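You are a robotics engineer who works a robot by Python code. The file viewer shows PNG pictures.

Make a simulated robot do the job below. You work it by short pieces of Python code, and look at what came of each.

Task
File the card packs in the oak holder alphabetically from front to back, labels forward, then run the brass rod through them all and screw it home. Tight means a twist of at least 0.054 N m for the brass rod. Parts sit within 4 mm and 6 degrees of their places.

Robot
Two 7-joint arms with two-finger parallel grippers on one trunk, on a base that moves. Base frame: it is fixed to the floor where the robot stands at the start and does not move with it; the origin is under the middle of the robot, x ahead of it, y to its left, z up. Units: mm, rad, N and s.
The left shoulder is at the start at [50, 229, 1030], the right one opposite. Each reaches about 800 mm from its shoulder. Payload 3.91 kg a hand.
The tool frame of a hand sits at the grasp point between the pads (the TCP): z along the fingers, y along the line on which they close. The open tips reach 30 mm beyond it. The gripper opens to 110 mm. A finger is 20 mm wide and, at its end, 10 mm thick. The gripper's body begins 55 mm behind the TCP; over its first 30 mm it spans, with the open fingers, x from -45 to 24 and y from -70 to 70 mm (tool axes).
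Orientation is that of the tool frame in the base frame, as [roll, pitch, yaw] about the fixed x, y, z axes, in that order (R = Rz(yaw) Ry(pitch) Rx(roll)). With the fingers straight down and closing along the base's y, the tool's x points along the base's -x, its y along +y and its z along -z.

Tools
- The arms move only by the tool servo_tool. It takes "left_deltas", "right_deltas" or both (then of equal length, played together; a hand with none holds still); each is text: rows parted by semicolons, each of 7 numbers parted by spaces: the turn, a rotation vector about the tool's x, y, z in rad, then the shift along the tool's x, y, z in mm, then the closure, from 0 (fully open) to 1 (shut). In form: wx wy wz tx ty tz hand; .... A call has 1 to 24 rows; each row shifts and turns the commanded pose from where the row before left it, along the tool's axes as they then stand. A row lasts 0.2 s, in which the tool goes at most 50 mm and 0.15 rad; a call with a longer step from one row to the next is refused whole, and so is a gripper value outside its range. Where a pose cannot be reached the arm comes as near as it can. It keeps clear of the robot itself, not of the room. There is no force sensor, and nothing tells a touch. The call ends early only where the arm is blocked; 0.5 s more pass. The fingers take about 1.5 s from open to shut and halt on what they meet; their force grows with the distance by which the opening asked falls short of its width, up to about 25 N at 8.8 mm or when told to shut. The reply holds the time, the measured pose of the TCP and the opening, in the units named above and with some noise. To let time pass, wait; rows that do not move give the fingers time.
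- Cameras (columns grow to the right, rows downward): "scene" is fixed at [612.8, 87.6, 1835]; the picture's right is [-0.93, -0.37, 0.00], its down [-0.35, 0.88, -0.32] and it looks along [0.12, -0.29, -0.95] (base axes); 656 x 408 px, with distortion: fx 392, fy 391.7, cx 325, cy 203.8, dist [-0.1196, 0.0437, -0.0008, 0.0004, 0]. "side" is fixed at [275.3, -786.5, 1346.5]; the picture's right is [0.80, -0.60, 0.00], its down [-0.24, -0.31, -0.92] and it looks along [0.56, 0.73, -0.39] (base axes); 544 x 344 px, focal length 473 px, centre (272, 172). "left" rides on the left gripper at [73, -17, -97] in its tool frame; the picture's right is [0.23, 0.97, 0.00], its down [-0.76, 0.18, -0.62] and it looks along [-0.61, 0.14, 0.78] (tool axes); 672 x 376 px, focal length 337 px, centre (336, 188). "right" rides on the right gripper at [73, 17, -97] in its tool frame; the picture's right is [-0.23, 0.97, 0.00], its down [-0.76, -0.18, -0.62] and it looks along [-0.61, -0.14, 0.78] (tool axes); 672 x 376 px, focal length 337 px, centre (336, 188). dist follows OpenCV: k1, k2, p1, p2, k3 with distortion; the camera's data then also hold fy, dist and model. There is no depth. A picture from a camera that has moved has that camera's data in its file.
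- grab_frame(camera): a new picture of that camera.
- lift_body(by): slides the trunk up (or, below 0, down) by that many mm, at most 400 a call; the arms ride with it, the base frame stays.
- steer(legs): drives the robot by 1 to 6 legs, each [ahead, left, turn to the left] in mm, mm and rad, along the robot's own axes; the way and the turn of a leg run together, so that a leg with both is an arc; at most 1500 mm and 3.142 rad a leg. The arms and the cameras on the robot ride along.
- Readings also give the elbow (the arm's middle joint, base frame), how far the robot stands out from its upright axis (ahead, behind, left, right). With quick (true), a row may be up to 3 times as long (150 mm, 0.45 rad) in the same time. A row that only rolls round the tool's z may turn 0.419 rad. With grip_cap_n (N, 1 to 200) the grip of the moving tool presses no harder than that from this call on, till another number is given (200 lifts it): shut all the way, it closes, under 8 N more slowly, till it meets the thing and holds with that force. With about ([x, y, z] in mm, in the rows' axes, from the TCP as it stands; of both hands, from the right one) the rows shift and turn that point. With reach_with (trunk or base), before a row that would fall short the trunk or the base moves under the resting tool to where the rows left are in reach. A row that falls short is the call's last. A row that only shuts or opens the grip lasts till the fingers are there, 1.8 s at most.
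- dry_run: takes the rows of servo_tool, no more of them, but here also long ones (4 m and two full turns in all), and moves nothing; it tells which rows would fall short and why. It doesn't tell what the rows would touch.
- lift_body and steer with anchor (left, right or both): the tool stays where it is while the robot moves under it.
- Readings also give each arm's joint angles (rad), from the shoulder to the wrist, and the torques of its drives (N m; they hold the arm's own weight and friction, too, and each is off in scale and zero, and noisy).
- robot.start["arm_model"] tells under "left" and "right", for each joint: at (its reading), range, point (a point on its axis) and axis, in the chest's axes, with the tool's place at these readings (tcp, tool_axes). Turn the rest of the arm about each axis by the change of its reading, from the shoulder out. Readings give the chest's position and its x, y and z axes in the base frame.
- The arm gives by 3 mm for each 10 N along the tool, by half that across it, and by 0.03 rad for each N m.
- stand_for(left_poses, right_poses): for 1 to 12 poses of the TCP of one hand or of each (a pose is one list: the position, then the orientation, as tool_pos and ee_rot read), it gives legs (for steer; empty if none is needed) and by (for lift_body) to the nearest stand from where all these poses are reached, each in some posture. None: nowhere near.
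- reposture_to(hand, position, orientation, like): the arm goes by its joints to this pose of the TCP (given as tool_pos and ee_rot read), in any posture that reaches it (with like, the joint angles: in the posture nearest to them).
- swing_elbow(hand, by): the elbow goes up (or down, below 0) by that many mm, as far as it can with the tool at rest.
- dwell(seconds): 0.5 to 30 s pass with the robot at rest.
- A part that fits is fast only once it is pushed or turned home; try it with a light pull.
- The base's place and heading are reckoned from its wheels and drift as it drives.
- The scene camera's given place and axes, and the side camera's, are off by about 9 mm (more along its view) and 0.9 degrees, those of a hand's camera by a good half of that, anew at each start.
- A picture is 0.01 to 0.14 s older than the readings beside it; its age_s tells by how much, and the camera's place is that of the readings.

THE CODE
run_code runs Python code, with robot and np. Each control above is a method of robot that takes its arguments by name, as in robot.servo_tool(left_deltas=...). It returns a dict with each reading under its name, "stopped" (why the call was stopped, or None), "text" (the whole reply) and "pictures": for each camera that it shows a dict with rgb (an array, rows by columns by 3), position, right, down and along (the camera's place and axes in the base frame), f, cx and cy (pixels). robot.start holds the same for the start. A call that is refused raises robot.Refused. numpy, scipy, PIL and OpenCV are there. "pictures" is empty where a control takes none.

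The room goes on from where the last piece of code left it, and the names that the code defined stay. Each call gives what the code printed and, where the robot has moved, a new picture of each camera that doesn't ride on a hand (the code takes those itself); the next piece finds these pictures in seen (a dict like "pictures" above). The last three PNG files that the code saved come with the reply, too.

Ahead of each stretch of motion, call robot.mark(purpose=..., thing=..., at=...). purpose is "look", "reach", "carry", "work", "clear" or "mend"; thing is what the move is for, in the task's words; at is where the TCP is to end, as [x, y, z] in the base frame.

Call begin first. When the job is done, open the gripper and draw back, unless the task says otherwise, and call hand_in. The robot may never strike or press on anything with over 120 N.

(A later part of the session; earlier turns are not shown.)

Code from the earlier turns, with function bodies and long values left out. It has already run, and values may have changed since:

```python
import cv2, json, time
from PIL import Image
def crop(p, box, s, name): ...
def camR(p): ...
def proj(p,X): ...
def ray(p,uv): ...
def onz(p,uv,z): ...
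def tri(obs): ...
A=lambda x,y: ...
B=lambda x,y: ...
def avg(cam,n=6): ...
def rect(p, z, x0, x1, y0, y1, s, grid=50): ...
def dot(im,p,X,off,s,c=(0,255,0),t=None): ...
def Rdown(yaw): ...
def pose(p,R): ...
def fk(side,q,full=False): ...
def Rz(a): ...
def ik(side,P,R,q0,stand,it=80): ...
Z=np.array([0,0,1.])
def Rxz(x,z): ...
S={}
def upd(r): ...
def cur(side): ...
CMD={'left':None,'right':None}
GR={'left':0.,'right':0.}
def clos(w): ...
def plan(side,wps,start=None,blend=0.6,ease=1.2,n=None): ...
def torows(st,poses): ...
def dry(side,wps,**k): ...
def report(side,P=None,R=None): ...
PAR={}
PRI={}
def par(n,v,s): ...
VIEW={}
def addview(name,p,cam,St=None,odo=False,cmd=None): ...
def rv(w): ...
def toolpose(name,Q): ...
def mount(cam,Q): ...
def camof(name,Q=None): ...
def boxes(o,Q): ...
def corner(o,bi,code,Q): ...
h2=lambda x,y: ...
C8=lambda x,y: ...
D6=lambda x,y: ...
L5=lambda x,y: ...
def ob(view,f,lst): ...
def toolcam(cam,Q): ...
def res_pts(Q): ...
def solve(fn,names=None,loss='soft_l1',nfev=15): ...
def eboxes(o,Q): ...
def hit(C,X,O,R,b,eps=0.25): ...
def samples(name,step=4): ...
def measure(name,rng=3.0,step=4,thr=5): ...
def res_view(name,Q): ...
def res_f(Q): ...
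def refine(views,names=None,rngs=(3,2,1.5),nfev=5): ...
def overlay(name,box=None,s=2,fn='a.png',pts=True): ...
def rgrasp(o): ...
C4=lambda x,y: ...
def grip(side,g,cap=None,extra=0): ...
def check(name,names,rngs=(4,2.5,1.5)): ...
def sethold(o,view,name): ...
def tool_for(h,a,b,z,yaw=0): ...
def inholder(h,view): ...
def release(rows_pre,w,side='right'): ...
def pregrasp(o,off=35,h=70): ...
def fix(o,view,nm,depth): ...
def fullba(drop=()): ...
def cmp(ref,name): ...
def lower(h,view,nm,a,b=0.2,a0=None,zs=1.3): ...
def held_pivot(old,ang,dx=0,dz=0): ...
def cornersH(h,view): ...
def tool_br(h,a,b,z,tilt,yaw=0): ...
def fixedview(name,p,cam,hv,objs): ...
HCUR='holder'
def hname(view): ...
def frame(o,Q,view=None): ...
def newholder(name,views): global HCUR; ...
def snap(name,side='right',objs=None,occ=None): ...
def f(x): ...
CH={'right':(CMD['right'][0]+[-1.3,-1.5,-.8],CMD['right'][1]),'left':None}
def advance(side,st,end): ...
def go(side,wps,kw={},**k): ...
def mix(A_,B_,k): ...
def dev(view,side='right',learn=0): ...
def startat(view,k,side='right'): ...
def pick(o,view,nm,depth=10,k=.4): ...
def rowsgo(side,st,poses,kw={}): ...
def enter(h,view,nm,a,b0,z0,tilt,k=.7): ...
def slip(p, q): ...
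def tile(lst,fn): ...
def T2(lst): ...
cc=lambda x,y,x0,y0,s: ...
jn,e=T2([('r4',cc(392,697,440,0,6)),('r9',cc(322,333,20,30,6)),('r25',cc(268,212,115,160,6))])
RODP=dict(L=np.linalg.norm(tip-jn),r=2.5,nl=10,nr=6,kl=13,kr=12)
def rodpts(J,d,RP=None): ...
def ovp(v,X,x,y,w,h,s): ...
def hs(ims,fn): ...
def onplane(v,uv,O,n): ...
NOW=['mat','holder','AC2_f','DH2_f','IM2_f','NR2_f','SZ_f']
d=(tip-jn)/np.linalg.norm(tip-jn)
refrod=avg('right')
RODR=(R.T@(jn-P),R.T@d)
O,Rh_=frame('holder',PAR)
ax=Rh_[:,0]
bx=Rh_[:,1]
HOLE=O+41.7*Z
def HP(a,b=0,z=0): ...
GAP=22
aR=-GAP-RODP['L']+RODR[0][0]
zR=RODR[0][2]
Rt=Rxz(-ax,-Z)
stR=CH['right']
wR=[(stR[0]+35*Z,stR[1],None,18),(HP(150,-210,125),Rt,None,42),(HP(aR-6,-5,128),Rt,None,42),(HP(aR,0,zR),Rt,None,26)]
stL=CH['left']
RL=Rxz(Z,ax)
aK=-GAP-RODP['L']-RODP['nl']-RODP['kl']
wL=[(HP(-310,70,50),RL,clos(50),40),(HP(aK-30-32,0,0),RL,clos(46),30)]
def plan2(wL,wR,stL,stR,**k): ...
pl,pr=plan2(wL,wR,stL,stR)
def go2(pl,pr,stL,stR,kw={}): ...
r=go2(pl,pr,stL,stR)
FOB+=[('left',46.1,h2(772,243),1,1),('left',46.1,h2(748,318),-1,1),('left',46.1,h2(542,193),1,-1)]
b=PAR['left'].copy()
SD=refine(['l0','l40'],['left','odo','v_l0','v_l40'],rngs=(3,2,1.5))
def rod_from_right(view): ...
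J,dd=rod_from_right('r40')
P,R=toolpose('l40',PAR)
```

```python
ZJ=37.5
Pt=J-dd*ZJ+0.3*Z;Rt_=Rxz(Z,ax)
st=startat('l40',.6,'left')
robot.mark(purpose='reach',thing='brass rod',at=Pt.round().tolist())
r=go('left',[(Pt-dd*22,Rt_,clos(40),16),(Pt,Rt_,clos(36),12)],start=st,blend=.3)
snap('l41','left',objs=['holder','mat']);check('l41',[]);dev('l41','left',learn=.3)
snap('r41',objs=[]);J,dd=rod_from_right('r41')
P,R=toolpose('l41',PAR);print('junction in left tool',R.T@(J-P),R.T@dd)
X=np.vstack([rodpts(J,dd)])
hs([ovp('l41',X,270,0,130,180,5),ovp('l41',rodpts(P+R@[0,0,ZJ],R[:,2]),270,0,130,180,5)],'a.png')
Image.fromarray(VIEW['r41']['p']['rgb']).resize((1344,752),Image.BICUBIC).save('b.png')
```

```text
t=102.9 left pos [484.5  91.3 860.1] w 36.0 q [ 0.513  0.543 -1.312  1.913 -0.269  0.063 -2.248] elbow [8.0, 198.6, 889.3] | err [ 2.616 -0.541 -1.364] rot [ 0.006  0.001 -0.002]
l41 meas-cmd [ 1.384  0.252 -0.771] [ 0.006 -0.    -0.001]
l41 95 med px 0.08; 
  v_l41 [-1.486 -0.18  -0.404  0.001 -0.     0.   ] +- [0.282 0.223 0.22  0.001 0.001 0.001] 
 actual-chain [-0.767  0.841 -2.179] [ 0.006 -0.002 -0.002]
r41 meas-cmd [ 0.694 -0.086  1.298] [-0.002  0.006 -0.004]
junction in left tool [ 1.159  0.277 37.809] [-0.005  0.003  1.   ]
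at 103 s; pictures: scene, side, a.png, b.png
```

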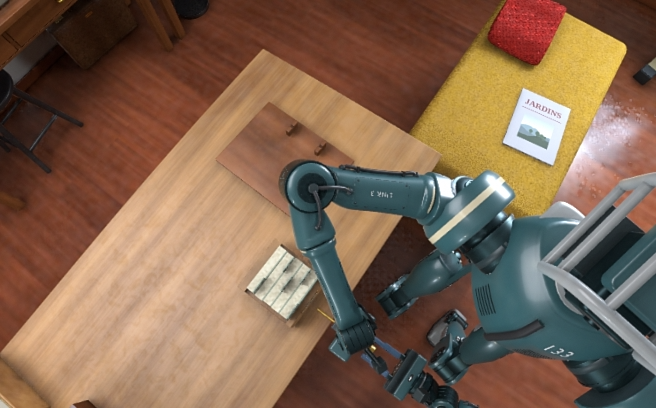

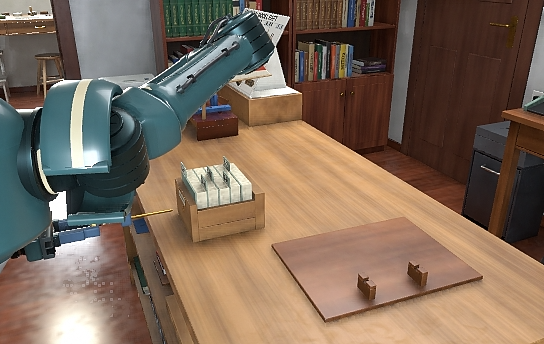

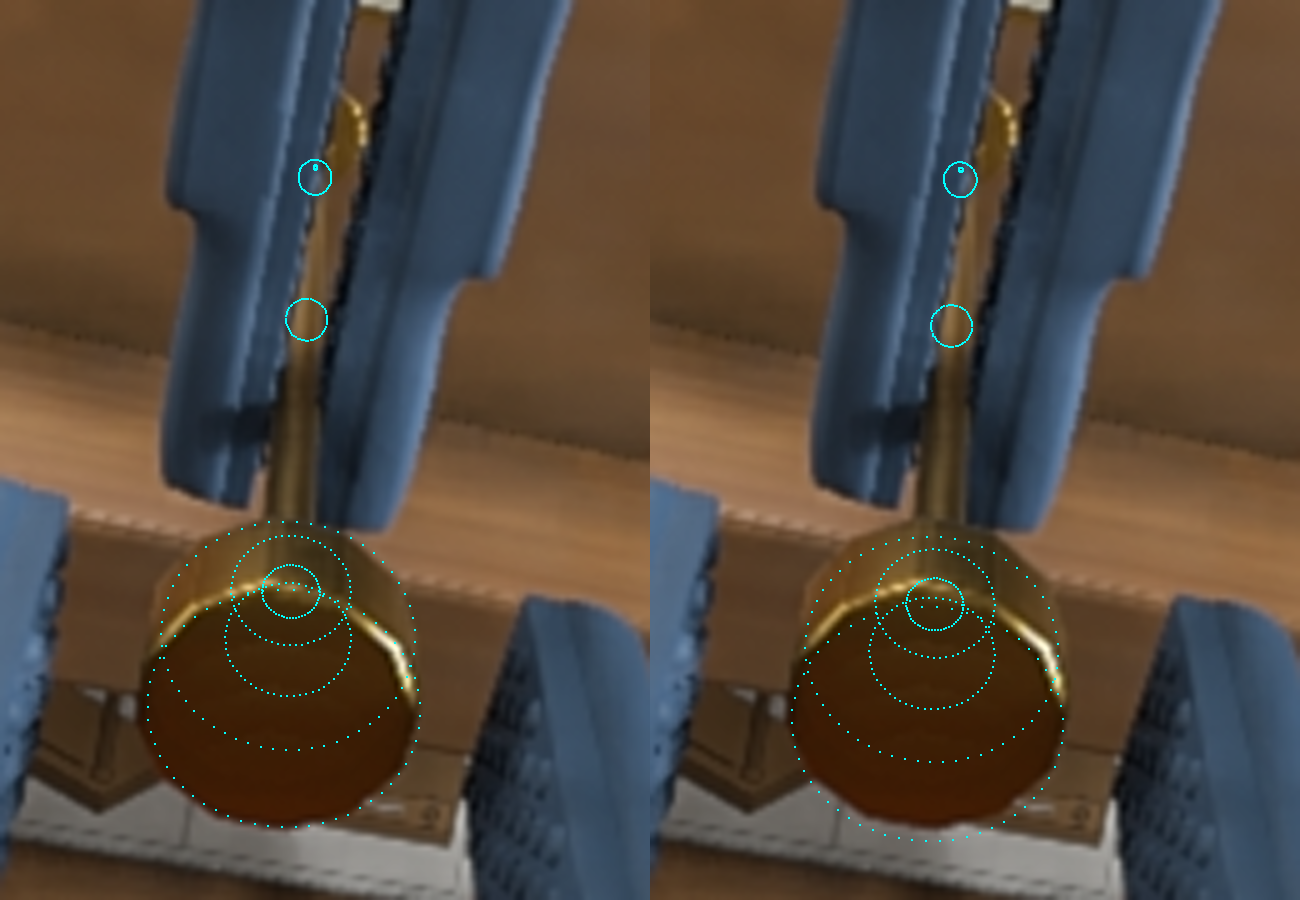

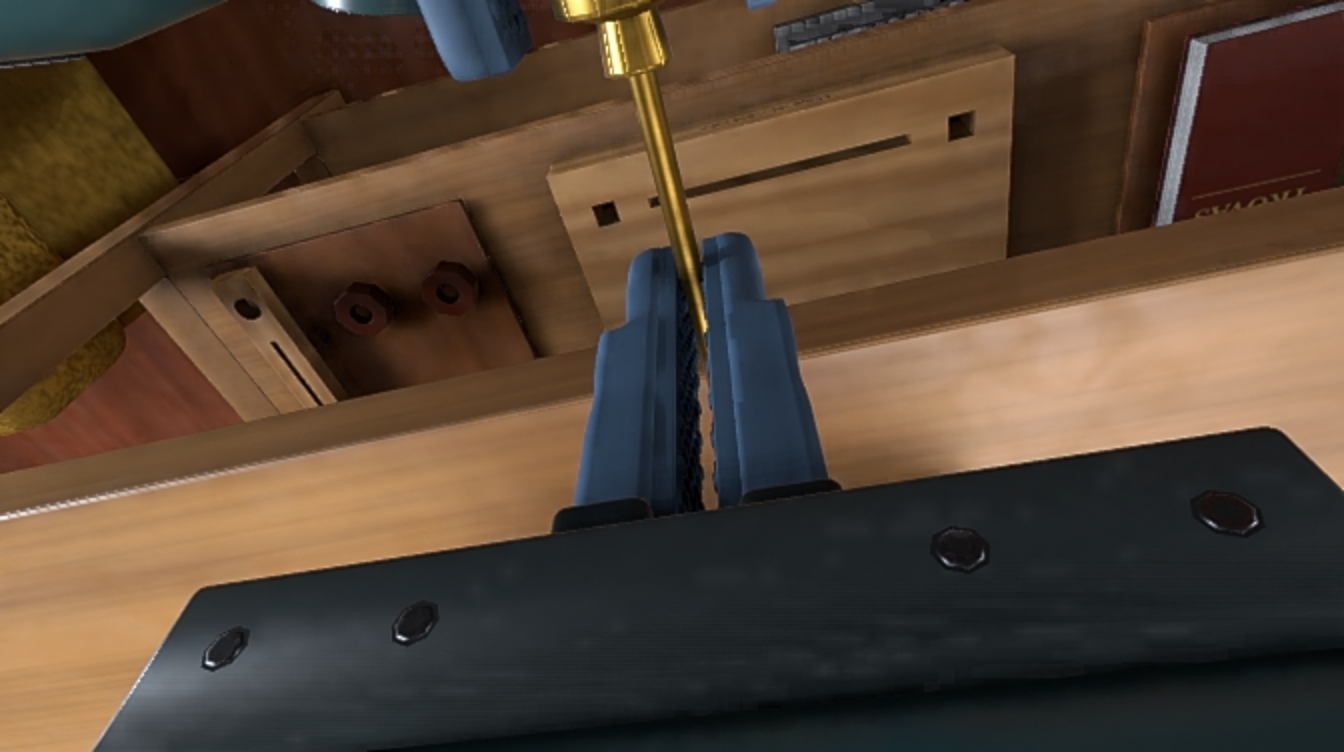

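```python
grip('left',1.0)
assert 18<S['left_width']<23
st=CH['right'];Pk=HP(-62,0,165)
wps=[(st[0]+40*Z,st[1],clos(40),22),(Pk,st[1],clos(70),36)]
robot.mark(purpose='clear',thing='brass rod',at=Pk.round().tolist())
r=release([],28,'right')
r=dry('right',wps,start=st,blend=.4)
assert 'every row is in reach' in r['text']
r=go('right',wps,start=st,blend=.4)
newholder('holder_r42',[])
snap('r42',objs=NOW[1:]);snap('l42','left',objs=['holder','mat']);report('left')
SD=refine(['r42','l42'],['v_r42','v_l42',HCUR],rngs=(3,2,1.5));print(PAR[HCUR],SD[HCUR],PAR['v_r42'],PAR['v_l42'])
dev('l42','left')
overlay('r42',None,2,'a.png');overlay('l42',(220,0,460,190),5,'b.png')
```

```text
t=103.7 left pos [484.9  90.9 859.7] w 20.7 q [ 0.504  0.539 -1.306  1.908 -0.267  0.068 -2.248] elbow [4.7, 199.7, 889.2] | err [ 3.016 -0.941 -1.764] rot [-0.003 -0.002 -0.002]
7 rows: every row is in reach
t=106.3 right pos [ 620.1   52.2 1025.9] w 70.2 q [-0.792  2.203  0.958  2.108 -1.169  1.405 -0.829] elbow [733.9, -224.2, 1257.9] | err [0.737 0.356 1.031] rot [ 0.001  0.001 -0.003]
r42 meas-cmd [0.73  0.175 1.925] [ 0.001  0.002 -0.002]
l42 meas-cmd [ 1.944 -0.774 -1.006] [-0.002 -0.002 -0.001]
t=106.3 left pos [483.7  91.  859. ] w 20.7 q [ 0.501  0.538 -1.306  1.902 -0.269  0.073 -2.25 ] elbow [6.0, 198.0, 889.7]
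r42 233 med px 0.18; l42 106 med px 0.09; 
[680.229  34.574  -0.275] [0.504 0.482 0.002] [ 0.702  0.142 -0.467  0.    -0.     0.   ] [-0.592  0.212 -0.612  0.001  0.     0.   ]
 actual-chain [ 0.917 -0.045 -1.969] [-0.004 -0.003 -0.   ]
at 106 s; pictures: scene, side, a.png, b.png
```

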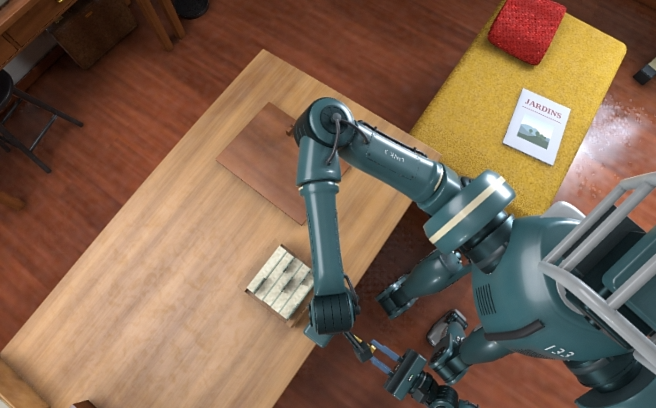

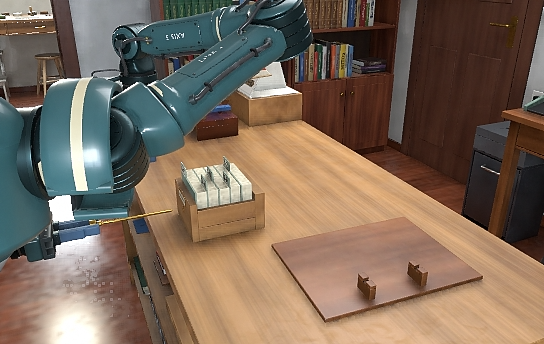

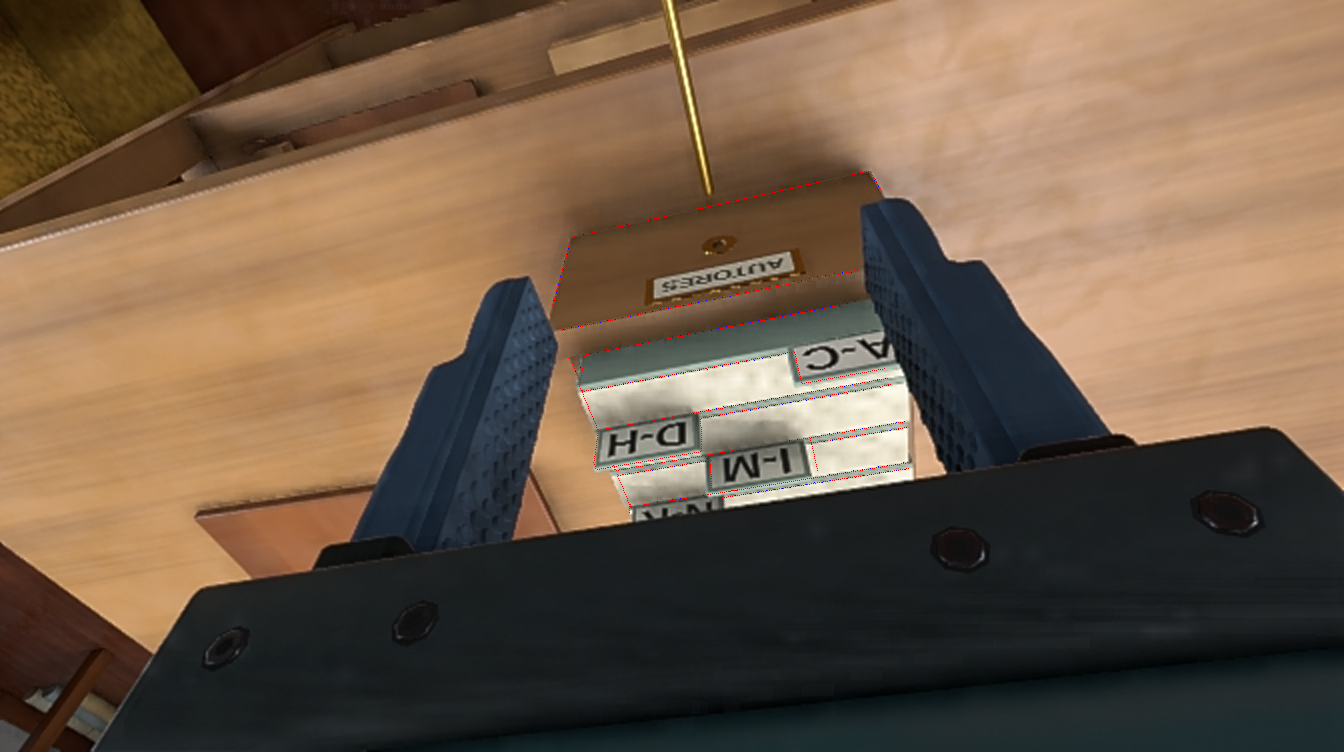

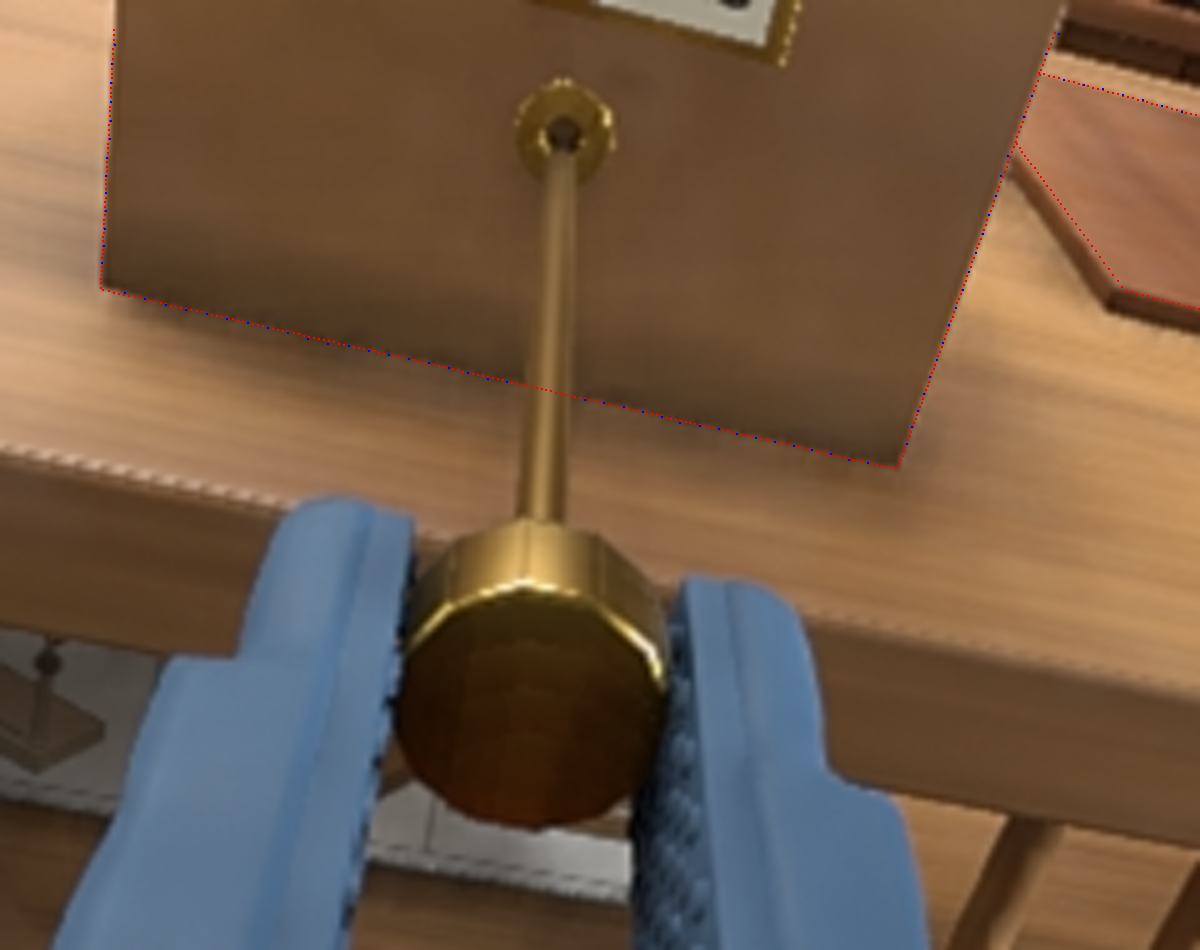

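```python
def zoom(v,x,y,w,h,s):
    return cv2.resize(VIEW[v]['p']['rgb'][y:y+h,x:x+w],None,fx=s,fy=s,interpolation=cv2.INTER_CUBIC)
hs([zoom('l42',312,10,40,40,16),zoom('r42',337,88,40,44,16)],'a.png')
```

```text
at 106 s; pictures: a.png
```

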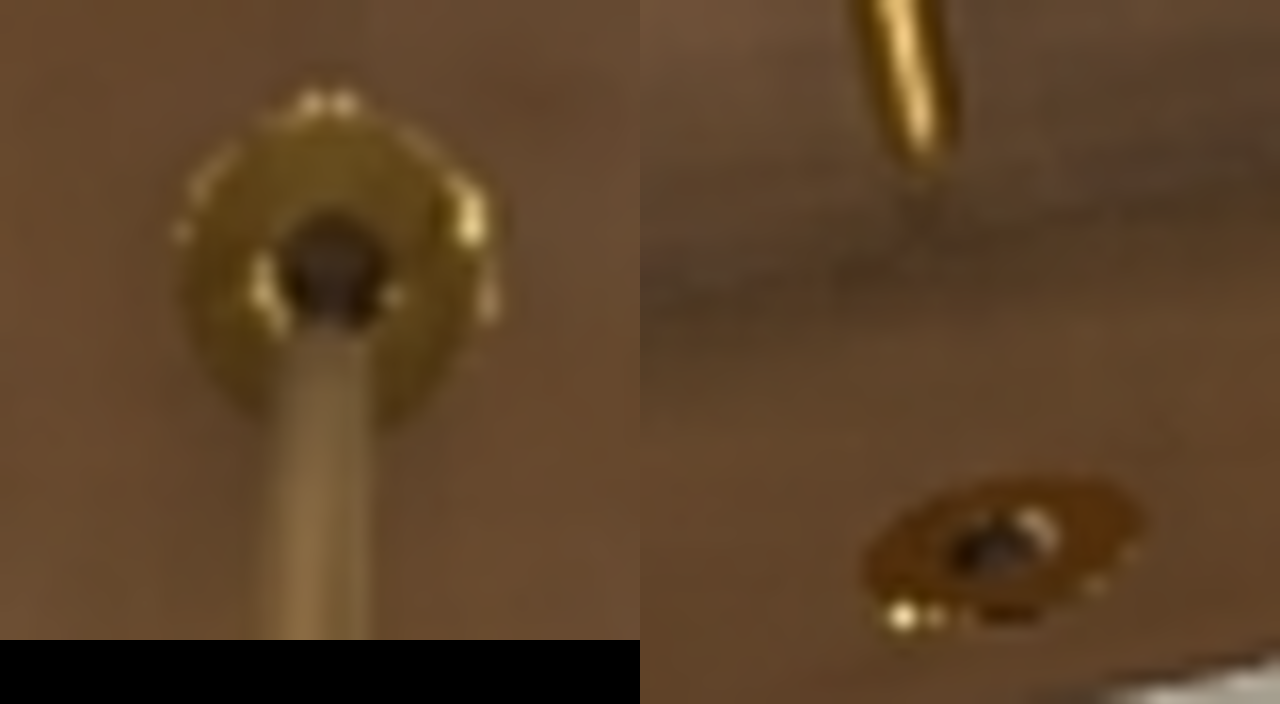

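```python
O,Rh_=frame('holder',PAR);ax=Rh_[:,0];bx=Rh_[:,1]
hole,e=T2([('l42',cc(333,278,312,10,16)),('r42',cc(1002-640,543,337,88,16))]);print('hole',Rh_.T@(hole-O),e)
tp,e=T2([('l42',cc(326,355,312,10,16)),('r42',cc(928-640,180,337,88,16))]);print('tip',Rh_.T@(tp-O),e)
print('tip-hole',Rh_.T@(tp-hole))
P,R=toolpose('l42',PAR);print('tip in tool',R.T@(tp-P),' hand in holder',Rh_.T@(P-hole),Rh_.T@R[:,2])
Jl=P+R@[1.2,0,37.8];dl=(tp-Jl)/np.linalg.norm(tp-Jl);print(np.linalg.norm(tp-Jl),Rh_.T@dl,Rh_.T@(Jl-hole))
hs([ovp('l42',rodpts(Jl,dl),270,0,130,180,5),ovp('r42',np.vstack([rodpts(Jl,dl),Jl+np.arange(0,145,4)[:,None]*dl]),310,0,80,140,6)],'a.png')
```

```text
hole [-1.019 -0.137 42.276] [array([-0.2, -0. ]), array([-0.2,  0. ])]
tip [-22.773   0.274  43.674] [array([-0.1, -0. ]), array([-0.1,  0. ])]
tip-hole [-21.755   0.411   1.398]
tip in tool [  1.514  -0.137 182.223]  hand in holder [-203.971    1.159   -0.6  ] [ 1.    -0.005  0.003]
144.42331251211917 [ 1.    -0.004  0.005] [-166.175    0.976    0.701]
at 106 s; pictures: a.png
```

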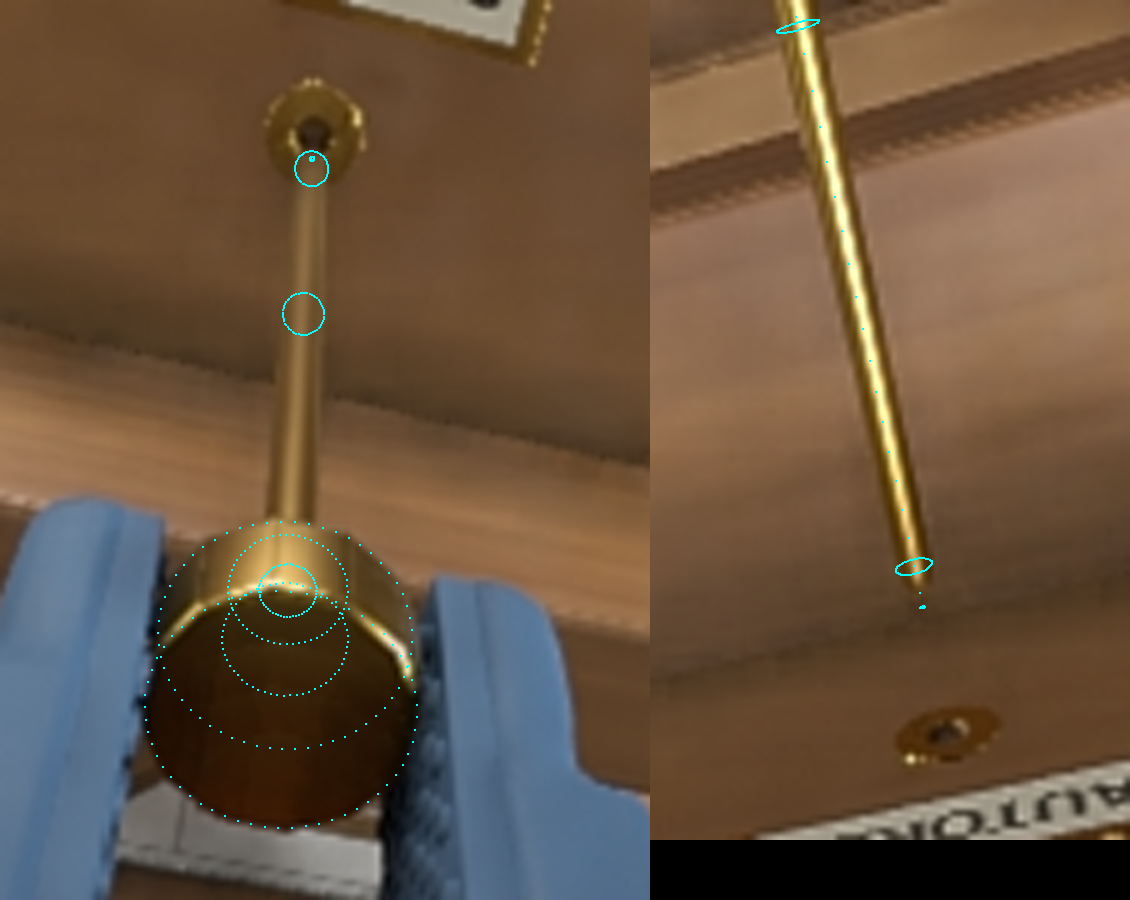

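```python
P,R=toolpose('l42',PAR)
TIP=R.T@(tp-P);DIR=R.T@dl;HOLE=hole.copy()
def rod_pose(a,b=0,z=0,roll=0):
    """left tool pose that puts the rod's tip at a (from the bush face) on the hole's line"""
    O,Rh_=frame('holder',PAR);H=O+Rh_@[-1.0,-0.1,42.25];ax=Rh_[:,0]
    Rt=Rxz(Z,ax)@Rxz([1,0,0],DIR).T;Rt=rv(ax*roll)@Rt
    return H+Rh_@[a,b,z]-Rt@TIP,Rt
st=toolpose('l42',PAR)
robot.mark(purpose='work',thing='brass rod',at=rod_pose(138)[0].round().tolist())
r=go('left',[(*rod_pose(-3),None,7)],start=st)
def both(n,hold=True):
    if hold: newholder('holder_'+n,[])
    snap('r'+n,objs=NOW[1:]);snap('l'+n,'left',objs=['holder','mat'])
    PAR['v_r'+n]=PAR['v_r42']+np.r_[VIEW['r42']['P']-VIEW['r'+n]['P'],0,0,0];PRI['v_r'+n]=(PAR['v_r'+n].copy(),PRI['v_r'+n][1]*.5)
    b=PAR[HCUR].copy();SD=refine(['r'+n,'l'+n],['v_r'+n,'v_l'+n,HCUR],rngs=(4,2,1.5));print('holder moved',PAR[HCUR]-b,PAR['v_l'+n]);dev('l'+n,'left')
    P,R=toolpose('l'+n,PAR);O,Rh_=frame('holder',PAR);H=O+Rh_@[-1.0,-0.1,42.25]
    print('tip (by hand pose)',Rh_.T@(P+R@TIP-H),'knob',Rh_.T@(P+R@(TIP-160*DIR)-H),'torques',S['left_joint torques'])
    return P+R@(TIP-144.4*DIR),R@DIR
Jl,dl=both('43')
RODP['L']=144.4
hs([ovp('l43',rodpts(Jl,dl),312,10,40,40,16),ovp('r43',rodpts(Jl,dl),337,98,40,44,16)],'a.png')
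hs([zoom('l43',312,10,40,40,16),zoom('r43',337,98,40,44,16)],'b.png')
```

```text
t=107.5 left pos [501.7  85.  860.1] w 20.7 q [ 0.531  0.485 -1.33   1.878 -0.274  0.023 -2.241] elbow [23.5, 201.6, 886.6] | err [ 0.702 -0.133  0.798] rot [0.003 0.009 0.003]
r43 meas-cmd [0.844 0.14  1.339] [-0.002  0.    -0.003]
l43 meas-cmd [ 0.474 -0.027  1.78 ] [0.003 0.008 0.005]
r43 222 med px 0.20; l43 112 med px 0.08; 
holder moved [ 0.602 -0.177 -0.001] [-0.528 -0.281 -0.424  0.001  0.    -0.   ]
 actual-chain [ 0.864 -0.361 -0.533] [0.    0.005 0.005]
tip (by hand pose) [-3.595  0.598 -0.248] knob [-163.586   -0.379    1.16 ] torques [7.55, -2.57, 5.16, 5.17, 0.04, 0.57, 0.11]
at 108 s; pictures: scene, side, a.png, b.png
```

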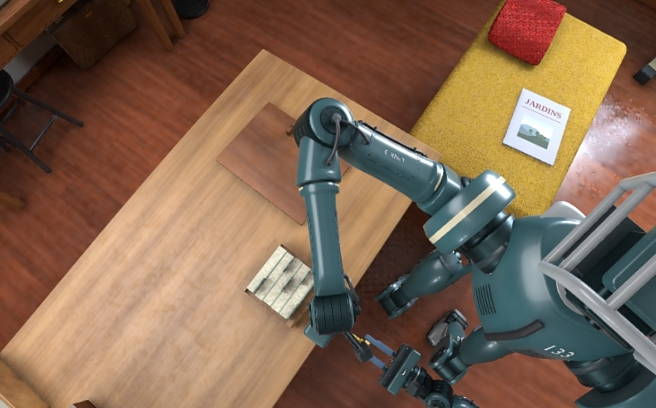

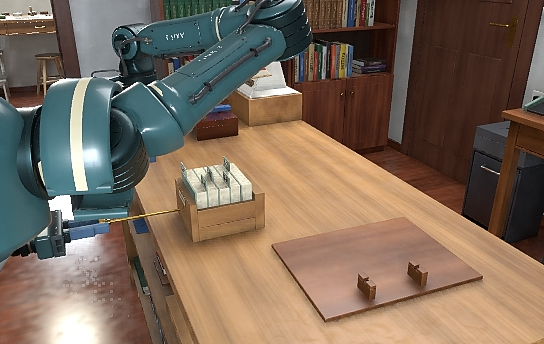

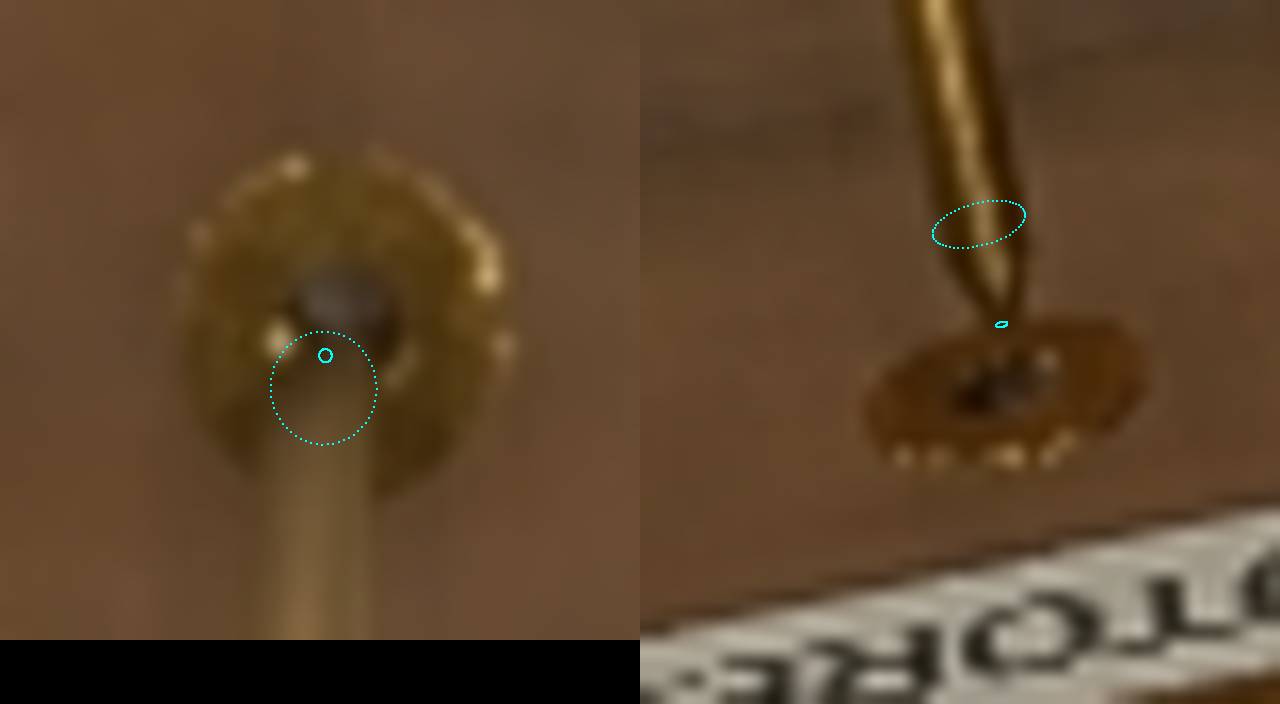

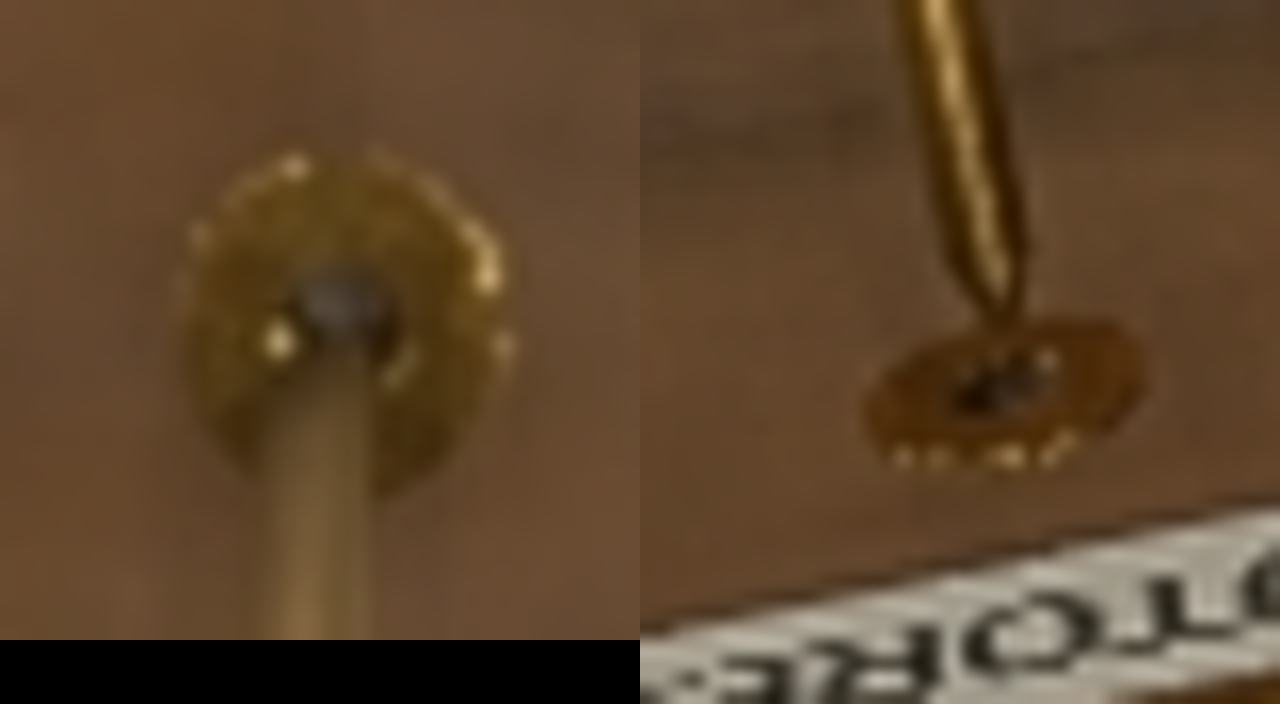

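```python
st=CMD['left'];O,Rh_=frame('holder',PAR);ax=Rh_[:,0];bx=Rh_[:,1]
r=go('left',[(st[0]+ax*6-0.5*bx,st[1],None,3),(st[0]+ax*22-0.5*bx,st[1],None,5)],start=st,blend=.2)
Jl,dl=both('44')
hs([ovp('l44',rodpts(Jl,dl),270,0,130,180,4),ovp('r44',rodpts(Jl,dl),300,0,130,180,4)],'a.png')
```

```text
t=109.1 left pos [522.4  78.2 859.7] w 20.7 q [ 0.553  0.419 -1.344  1.826 -0.279  0.005 -2.232] elbow [47.6, 198.5, 884.3] | err [ 0.374 -0.448  0.398] rot [0.003 0.01  0.005]
r44 meas-cmd [0.894 0.14  1.389] [-0.001 -0.    -0.003]
l44 meas-cmd [ 0.185 -0.4    1.412] [0.004 0.009 0.005]
r44 222 med px 0.22; l44 113 med px 0.09; 
holder moved [ 0.022 -0.306  0.   ] [-0.732  0.447 -0.159  0.    -0.     0.   ]
 actual-chain [ 0.368 -0.014 -0.544] [0.    0.005 0.005]
tip (by hand pose) [17.729  0.666 -0.418] knob [-142.261   -0.365    1.05 ] torques [7.5, -3.58, 5.38, 5.55, -0.09, 0.56, 0.08]
at 109 s; pictures: scene, side, a.png
```

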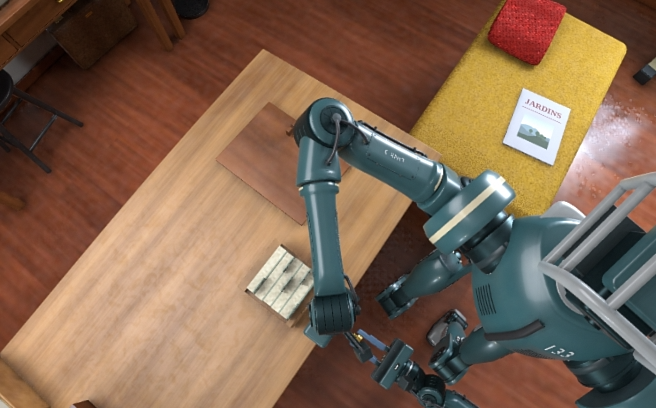

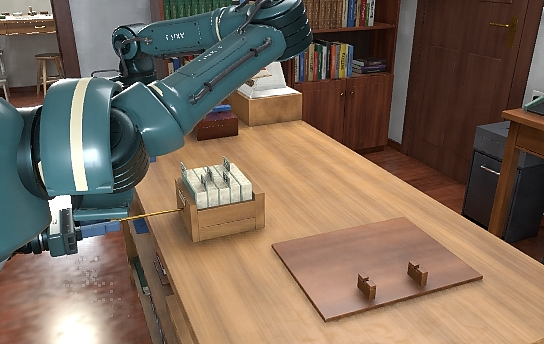

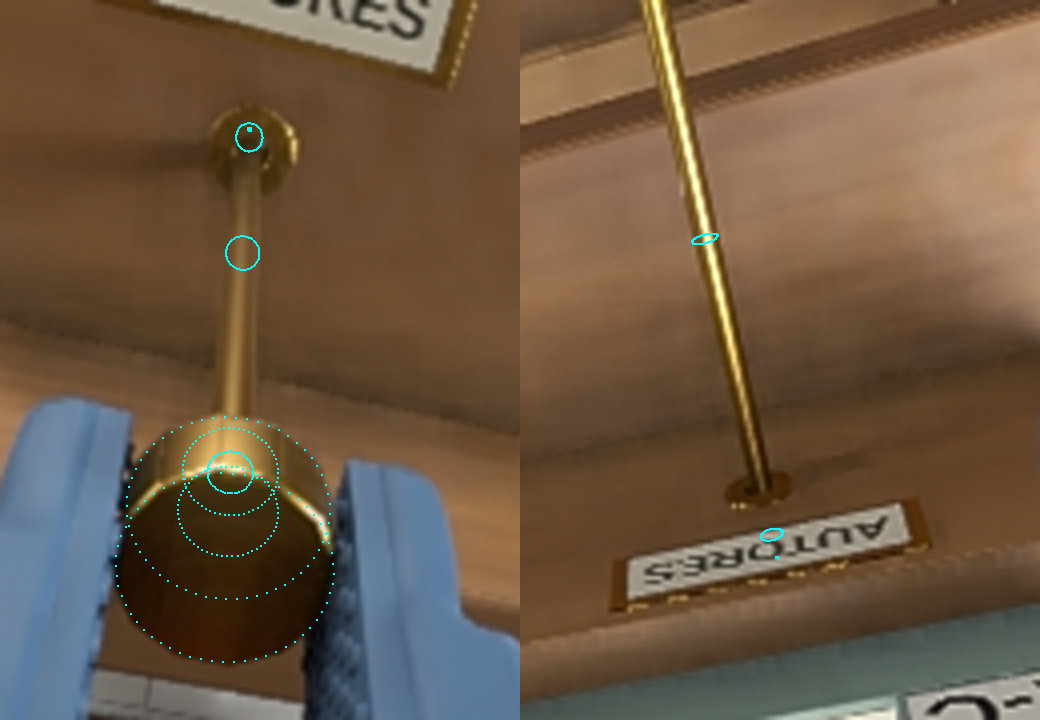

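```python
H0=PAR[HCUR].copy();view='l44'
for i,a in enumerate([52,88,122]):
    st=startat(view,.7,'left')
    r=go('left',[(*rod_pose(a),None,10)],start=st)
    n=str(45+i);Jl,dl=both(n);view='l'+n
    mv=np.linalg.norm(PAR[HCUR][:2]-H0[:2]);print('holder total',mv,S['left_width'])
    if mv>2 or r.get('stopped'): break
hs([ovp('l'+n,rodpts(Jl,dl),270,0,130,180,4),ovp('r'+n,rodpts(Jl,dl),270,0,200,260,3)],'a.png')
overlay('l'+n,None,2,'b.png')
```

```text
t=110.4 left pos [555.6  69.3 859.3] w 20.7 q [ 0.574  0.305 -1.349  1.716 -0.291  0.017 -2.224] elbow [80.3, 189.4, 878.3] | err [ 1.012 -0.532 -0.002] rot [-0.001 -0.002 -0.006]
r45 meas-cmd [0.894 0.14  1.389] [-0.001  0.    -0.003]
l45 meas-cmd [ 1.33  -0.003  0.569] [-0.001 -0.003 -0.005]
r45 222 med px 0.22; l45 103 med px 0.12; 
holder moved [-0.097  0.209  0.   ] [-0.291 -0.051 -1.234  0.    -0.     0.   ]
 actual-chain [ 1.323  0.053 -1.166] [-0.001 -0.    -0.002]
tip (by hand pose) [53.157 -0.877  0.023] knob [-106.84    -0.048   -0.58 ] torques [8.65, -4.38, 5.5, 5.55, 0.0, 0.58, 0.09]
holder total 0.23069647936410476 20.7
t=111.9 left pos [589.9  59.5 859.3] w 20.7 q [ 0.593  0.195 -1.353  1.609 -0.304  0.003 -2.217] elbow [114.7, 181.8, 877.4] | err [ 0.777 -0.711 -0.002] rot [-0.001 -0.     0.006]
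r46 meas-cmd [0.844 0.047 1.439] [-0.001 -0.    -0.003]
l46 meas-cmd [ 0.368 -0.552  0.501] [-0.002 -0.002  0.005]
r46 224 med px 0.22; l46 115 med px 0.12; 
holder moved [ 0.035  0.122 -0.   ] [-0.331  0.645  0.034  0.004  0.001  0.001]
 actual-chain [ 0.953  0.093 -0.276] [ 0.002 -0.001  0.005]
tip (by hand pose) [88.007  1.016  0.525] knob [-71.991   0.088   0.534] torques [9.33, -4.87, 5.34, 5.05, 0.11, 0.65, 0.17]
holder total 0.33695830386130166 20.7
t=113.3 left pos [623.5  51.2 858.7] w 20.7 q [ 0.618  0.082 -1.354  1.485 -0.314  0.016 -2.208] elbow [148.7, 170.2, 876.2] | err [ 1.629  0.134 -0.602] rot [-0.001 -0.    -0.001]
r47 meas-cmd [0.938 0.14  1.389] [-0.001  0.001 -0.003]
l47 meas-cmd [ 0.947  0.346 -0.017] [-0.    -0.001  0.   ]
r47 228 med px 0.21; l47 134 med px 0.12; 
holder moved [-0.266  0.381  0.   ] [-0.061 -0.331  0.603  0.004  0.001  0.001]
 actual-chain [1.583 0.187 0.396] [ 0.004 -0.     0.004]
tip (by hand pose) [123.209   0.094   0.419] knob [-36.791  -0.02    0.566] torques [9.52, -6.55, 5.43, 5.6, 0.05, 0.52, 0.14]
holder total 0.7842333411747705 20.7
at 113 s; pictures: scene, side, a.png, b.png
```

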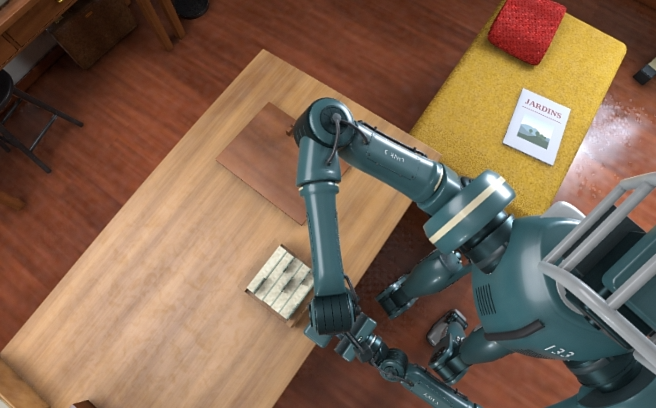

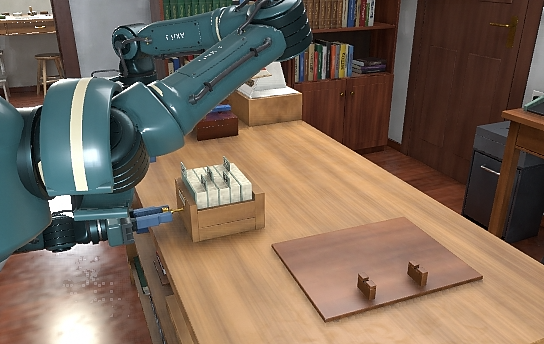

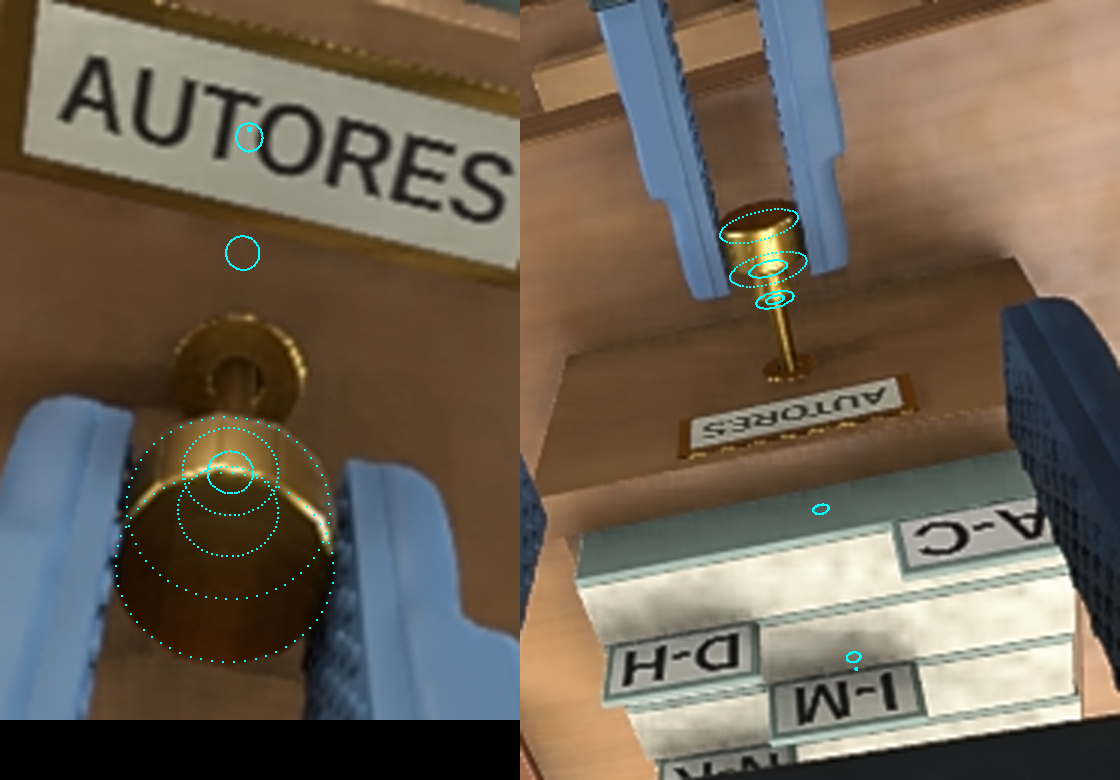

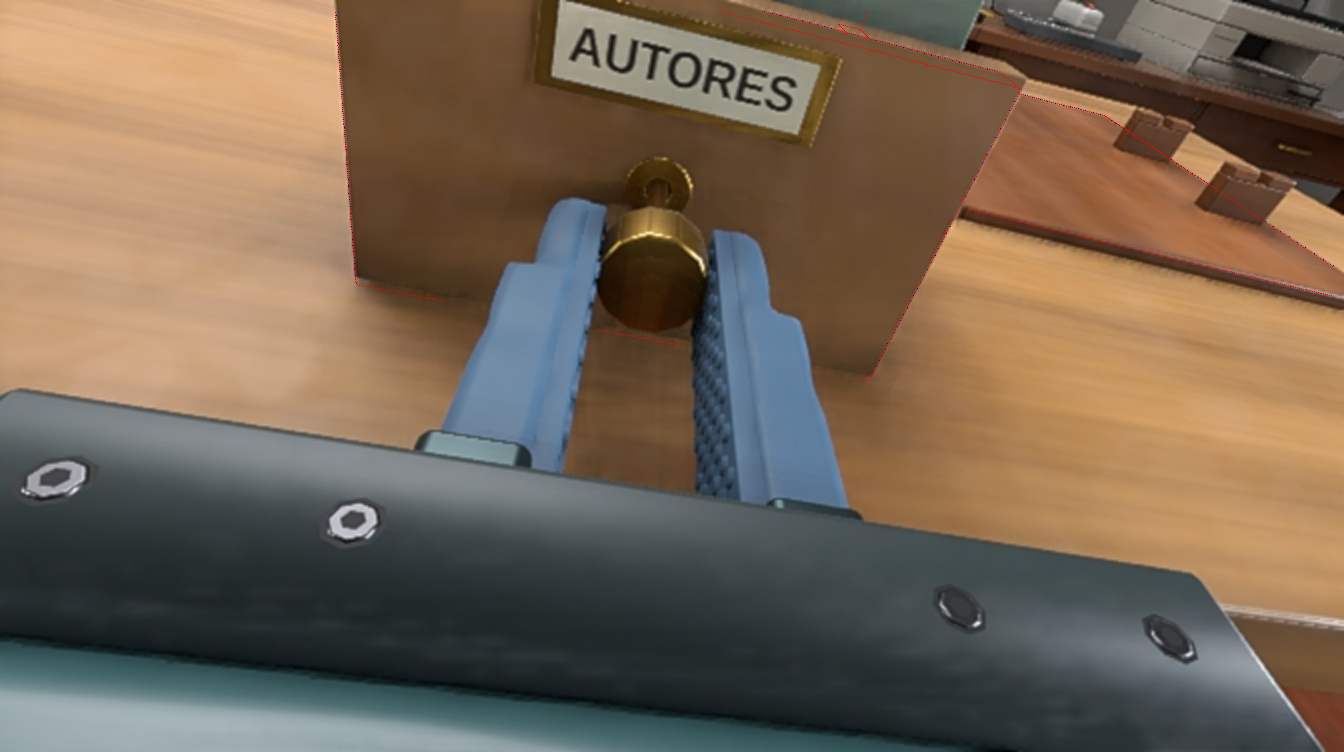

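```python
def shiftR(p,q,box=(290,135,420,230)):
    """sub-pixel shift of the holder in the (still) right camera"""
    x0,y0,x1,y1=box;g=lambda x:cv2.cvtColor(x['rgb'],cv2.COLOR_RGB2GRAY).astype(np.float32)
    a,b=g(p),g(q);m=np.zeros(a.shape,np.uint8);m[y0:y1,x0:x1]=1
    hp=lambda x:cv2.GaussianBlur(x,(0,0),.8)-cv2.GaussianBlur(x,(0,0),5)
    W=np.eye(2,3,dtype=np.float32)
    _,W=cv2.findTransformECC(hp(a),hp(b),W,cv2.MOTION_TRANSLATION,(3,100,1e-6),m,1)
    return W[:,2]
for n in ['44','45','46','47']: print(n,shiftR(VIEW['r42']['p'],VIEW['r'+n]['p']))
for i,a in enumerate([135,139.5]):
    st=startat(view,.8,'left')
    r=go('left',[(*rod_pose(a),None,4)],start=st)
    n=str(48+i);Jl,dl=both(n);view='l'+n
    sh=shiftR(VIEW['r47']['p'],VIEW['r'+n]['p']);print('shift px',sh)
    if np.abs(sh).max()>.5 or r.get('stopped'): break
hs([ovp('l'+n,rodpts(Jl,dl),270,60,130,130,5),zoom('r'+n,320,70,80,80,9)],'a.png')
```

```text
44 [0.192 0.289]
45 [0.215 0.277]
46 [0.298 0.267]
47 [0.216 0.28 ]
t=114.6 left pos [634.3  47.  857.6] w 20.7 q [ 0.63   0.049 -1.356  1.445 -0.316  0.021 -2.203] elbow [157.4, 165.6, 881.6] | err [ 0.19  -0.896 -1.702] rot [-0.001 -0.     0.001]
r48 meas-cmd [0.888 0.04  1.439] [-0.001  0.001 -0.003]
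l48 meas-cmd [-0.011 -0.289 -0.304] [-0.    -0.001  0.001]
r48 235 med px 0.22; l48 189 med px 0.14; 
holder moved [ 0.037 -0.811  0.001] [-0.763  0.35  -0.65   0.001  0.    -0.001]
 actual-chain [ 0.503  0.25  -0.645] [ 0.004 -0.001  0.003]
tip (by hand pose) [133.981   0.537  -0.797] knob [-26.019   0.645  -0.935] torques [9.72, -5.96, 5.75, 5.7, 0.06, 0.36, 0.1]
shift px [0.125 0.022]
t=115.5 left pos [638.8  46.5 857.8] w 20.7 q [ 0.63   0.031 -1.353  1.422 -0.319  0.028 -2.203] elbow [163.5, 162.4, 880.9] | err [ 0.333  0.68  -1.502] rot [-0.001  0.002 -0.004]
r49 meas-cmd [0.844 0.047 1.433] [-0.001  0.001 -0.003]
l49 meas-cmd [-0.009  0.559 -0.516] [ 0.    -0.    -0.003]
r49 228 med px 0.20; l49 192 med px 0.15; 
holder moved [-0.068  0.031 -0.   ] [-0.223  0.388 -1.094  0.    -0.001 -0.   ]
 actual-chain [ 0.175  1.158 -2.127] [ 0.004 -0.002 -0.   ]
tip (by hand pose) [139.091   0.354  -1.532] knob [-20.908   0.772  -1.6  ] torques [10.28, -6.7, 5.7, 5.14, 0.07, 0.16, 0.13]
shift px [ 0.155 -0.031]
at 116 s; pictures: scene, side, a.png
```

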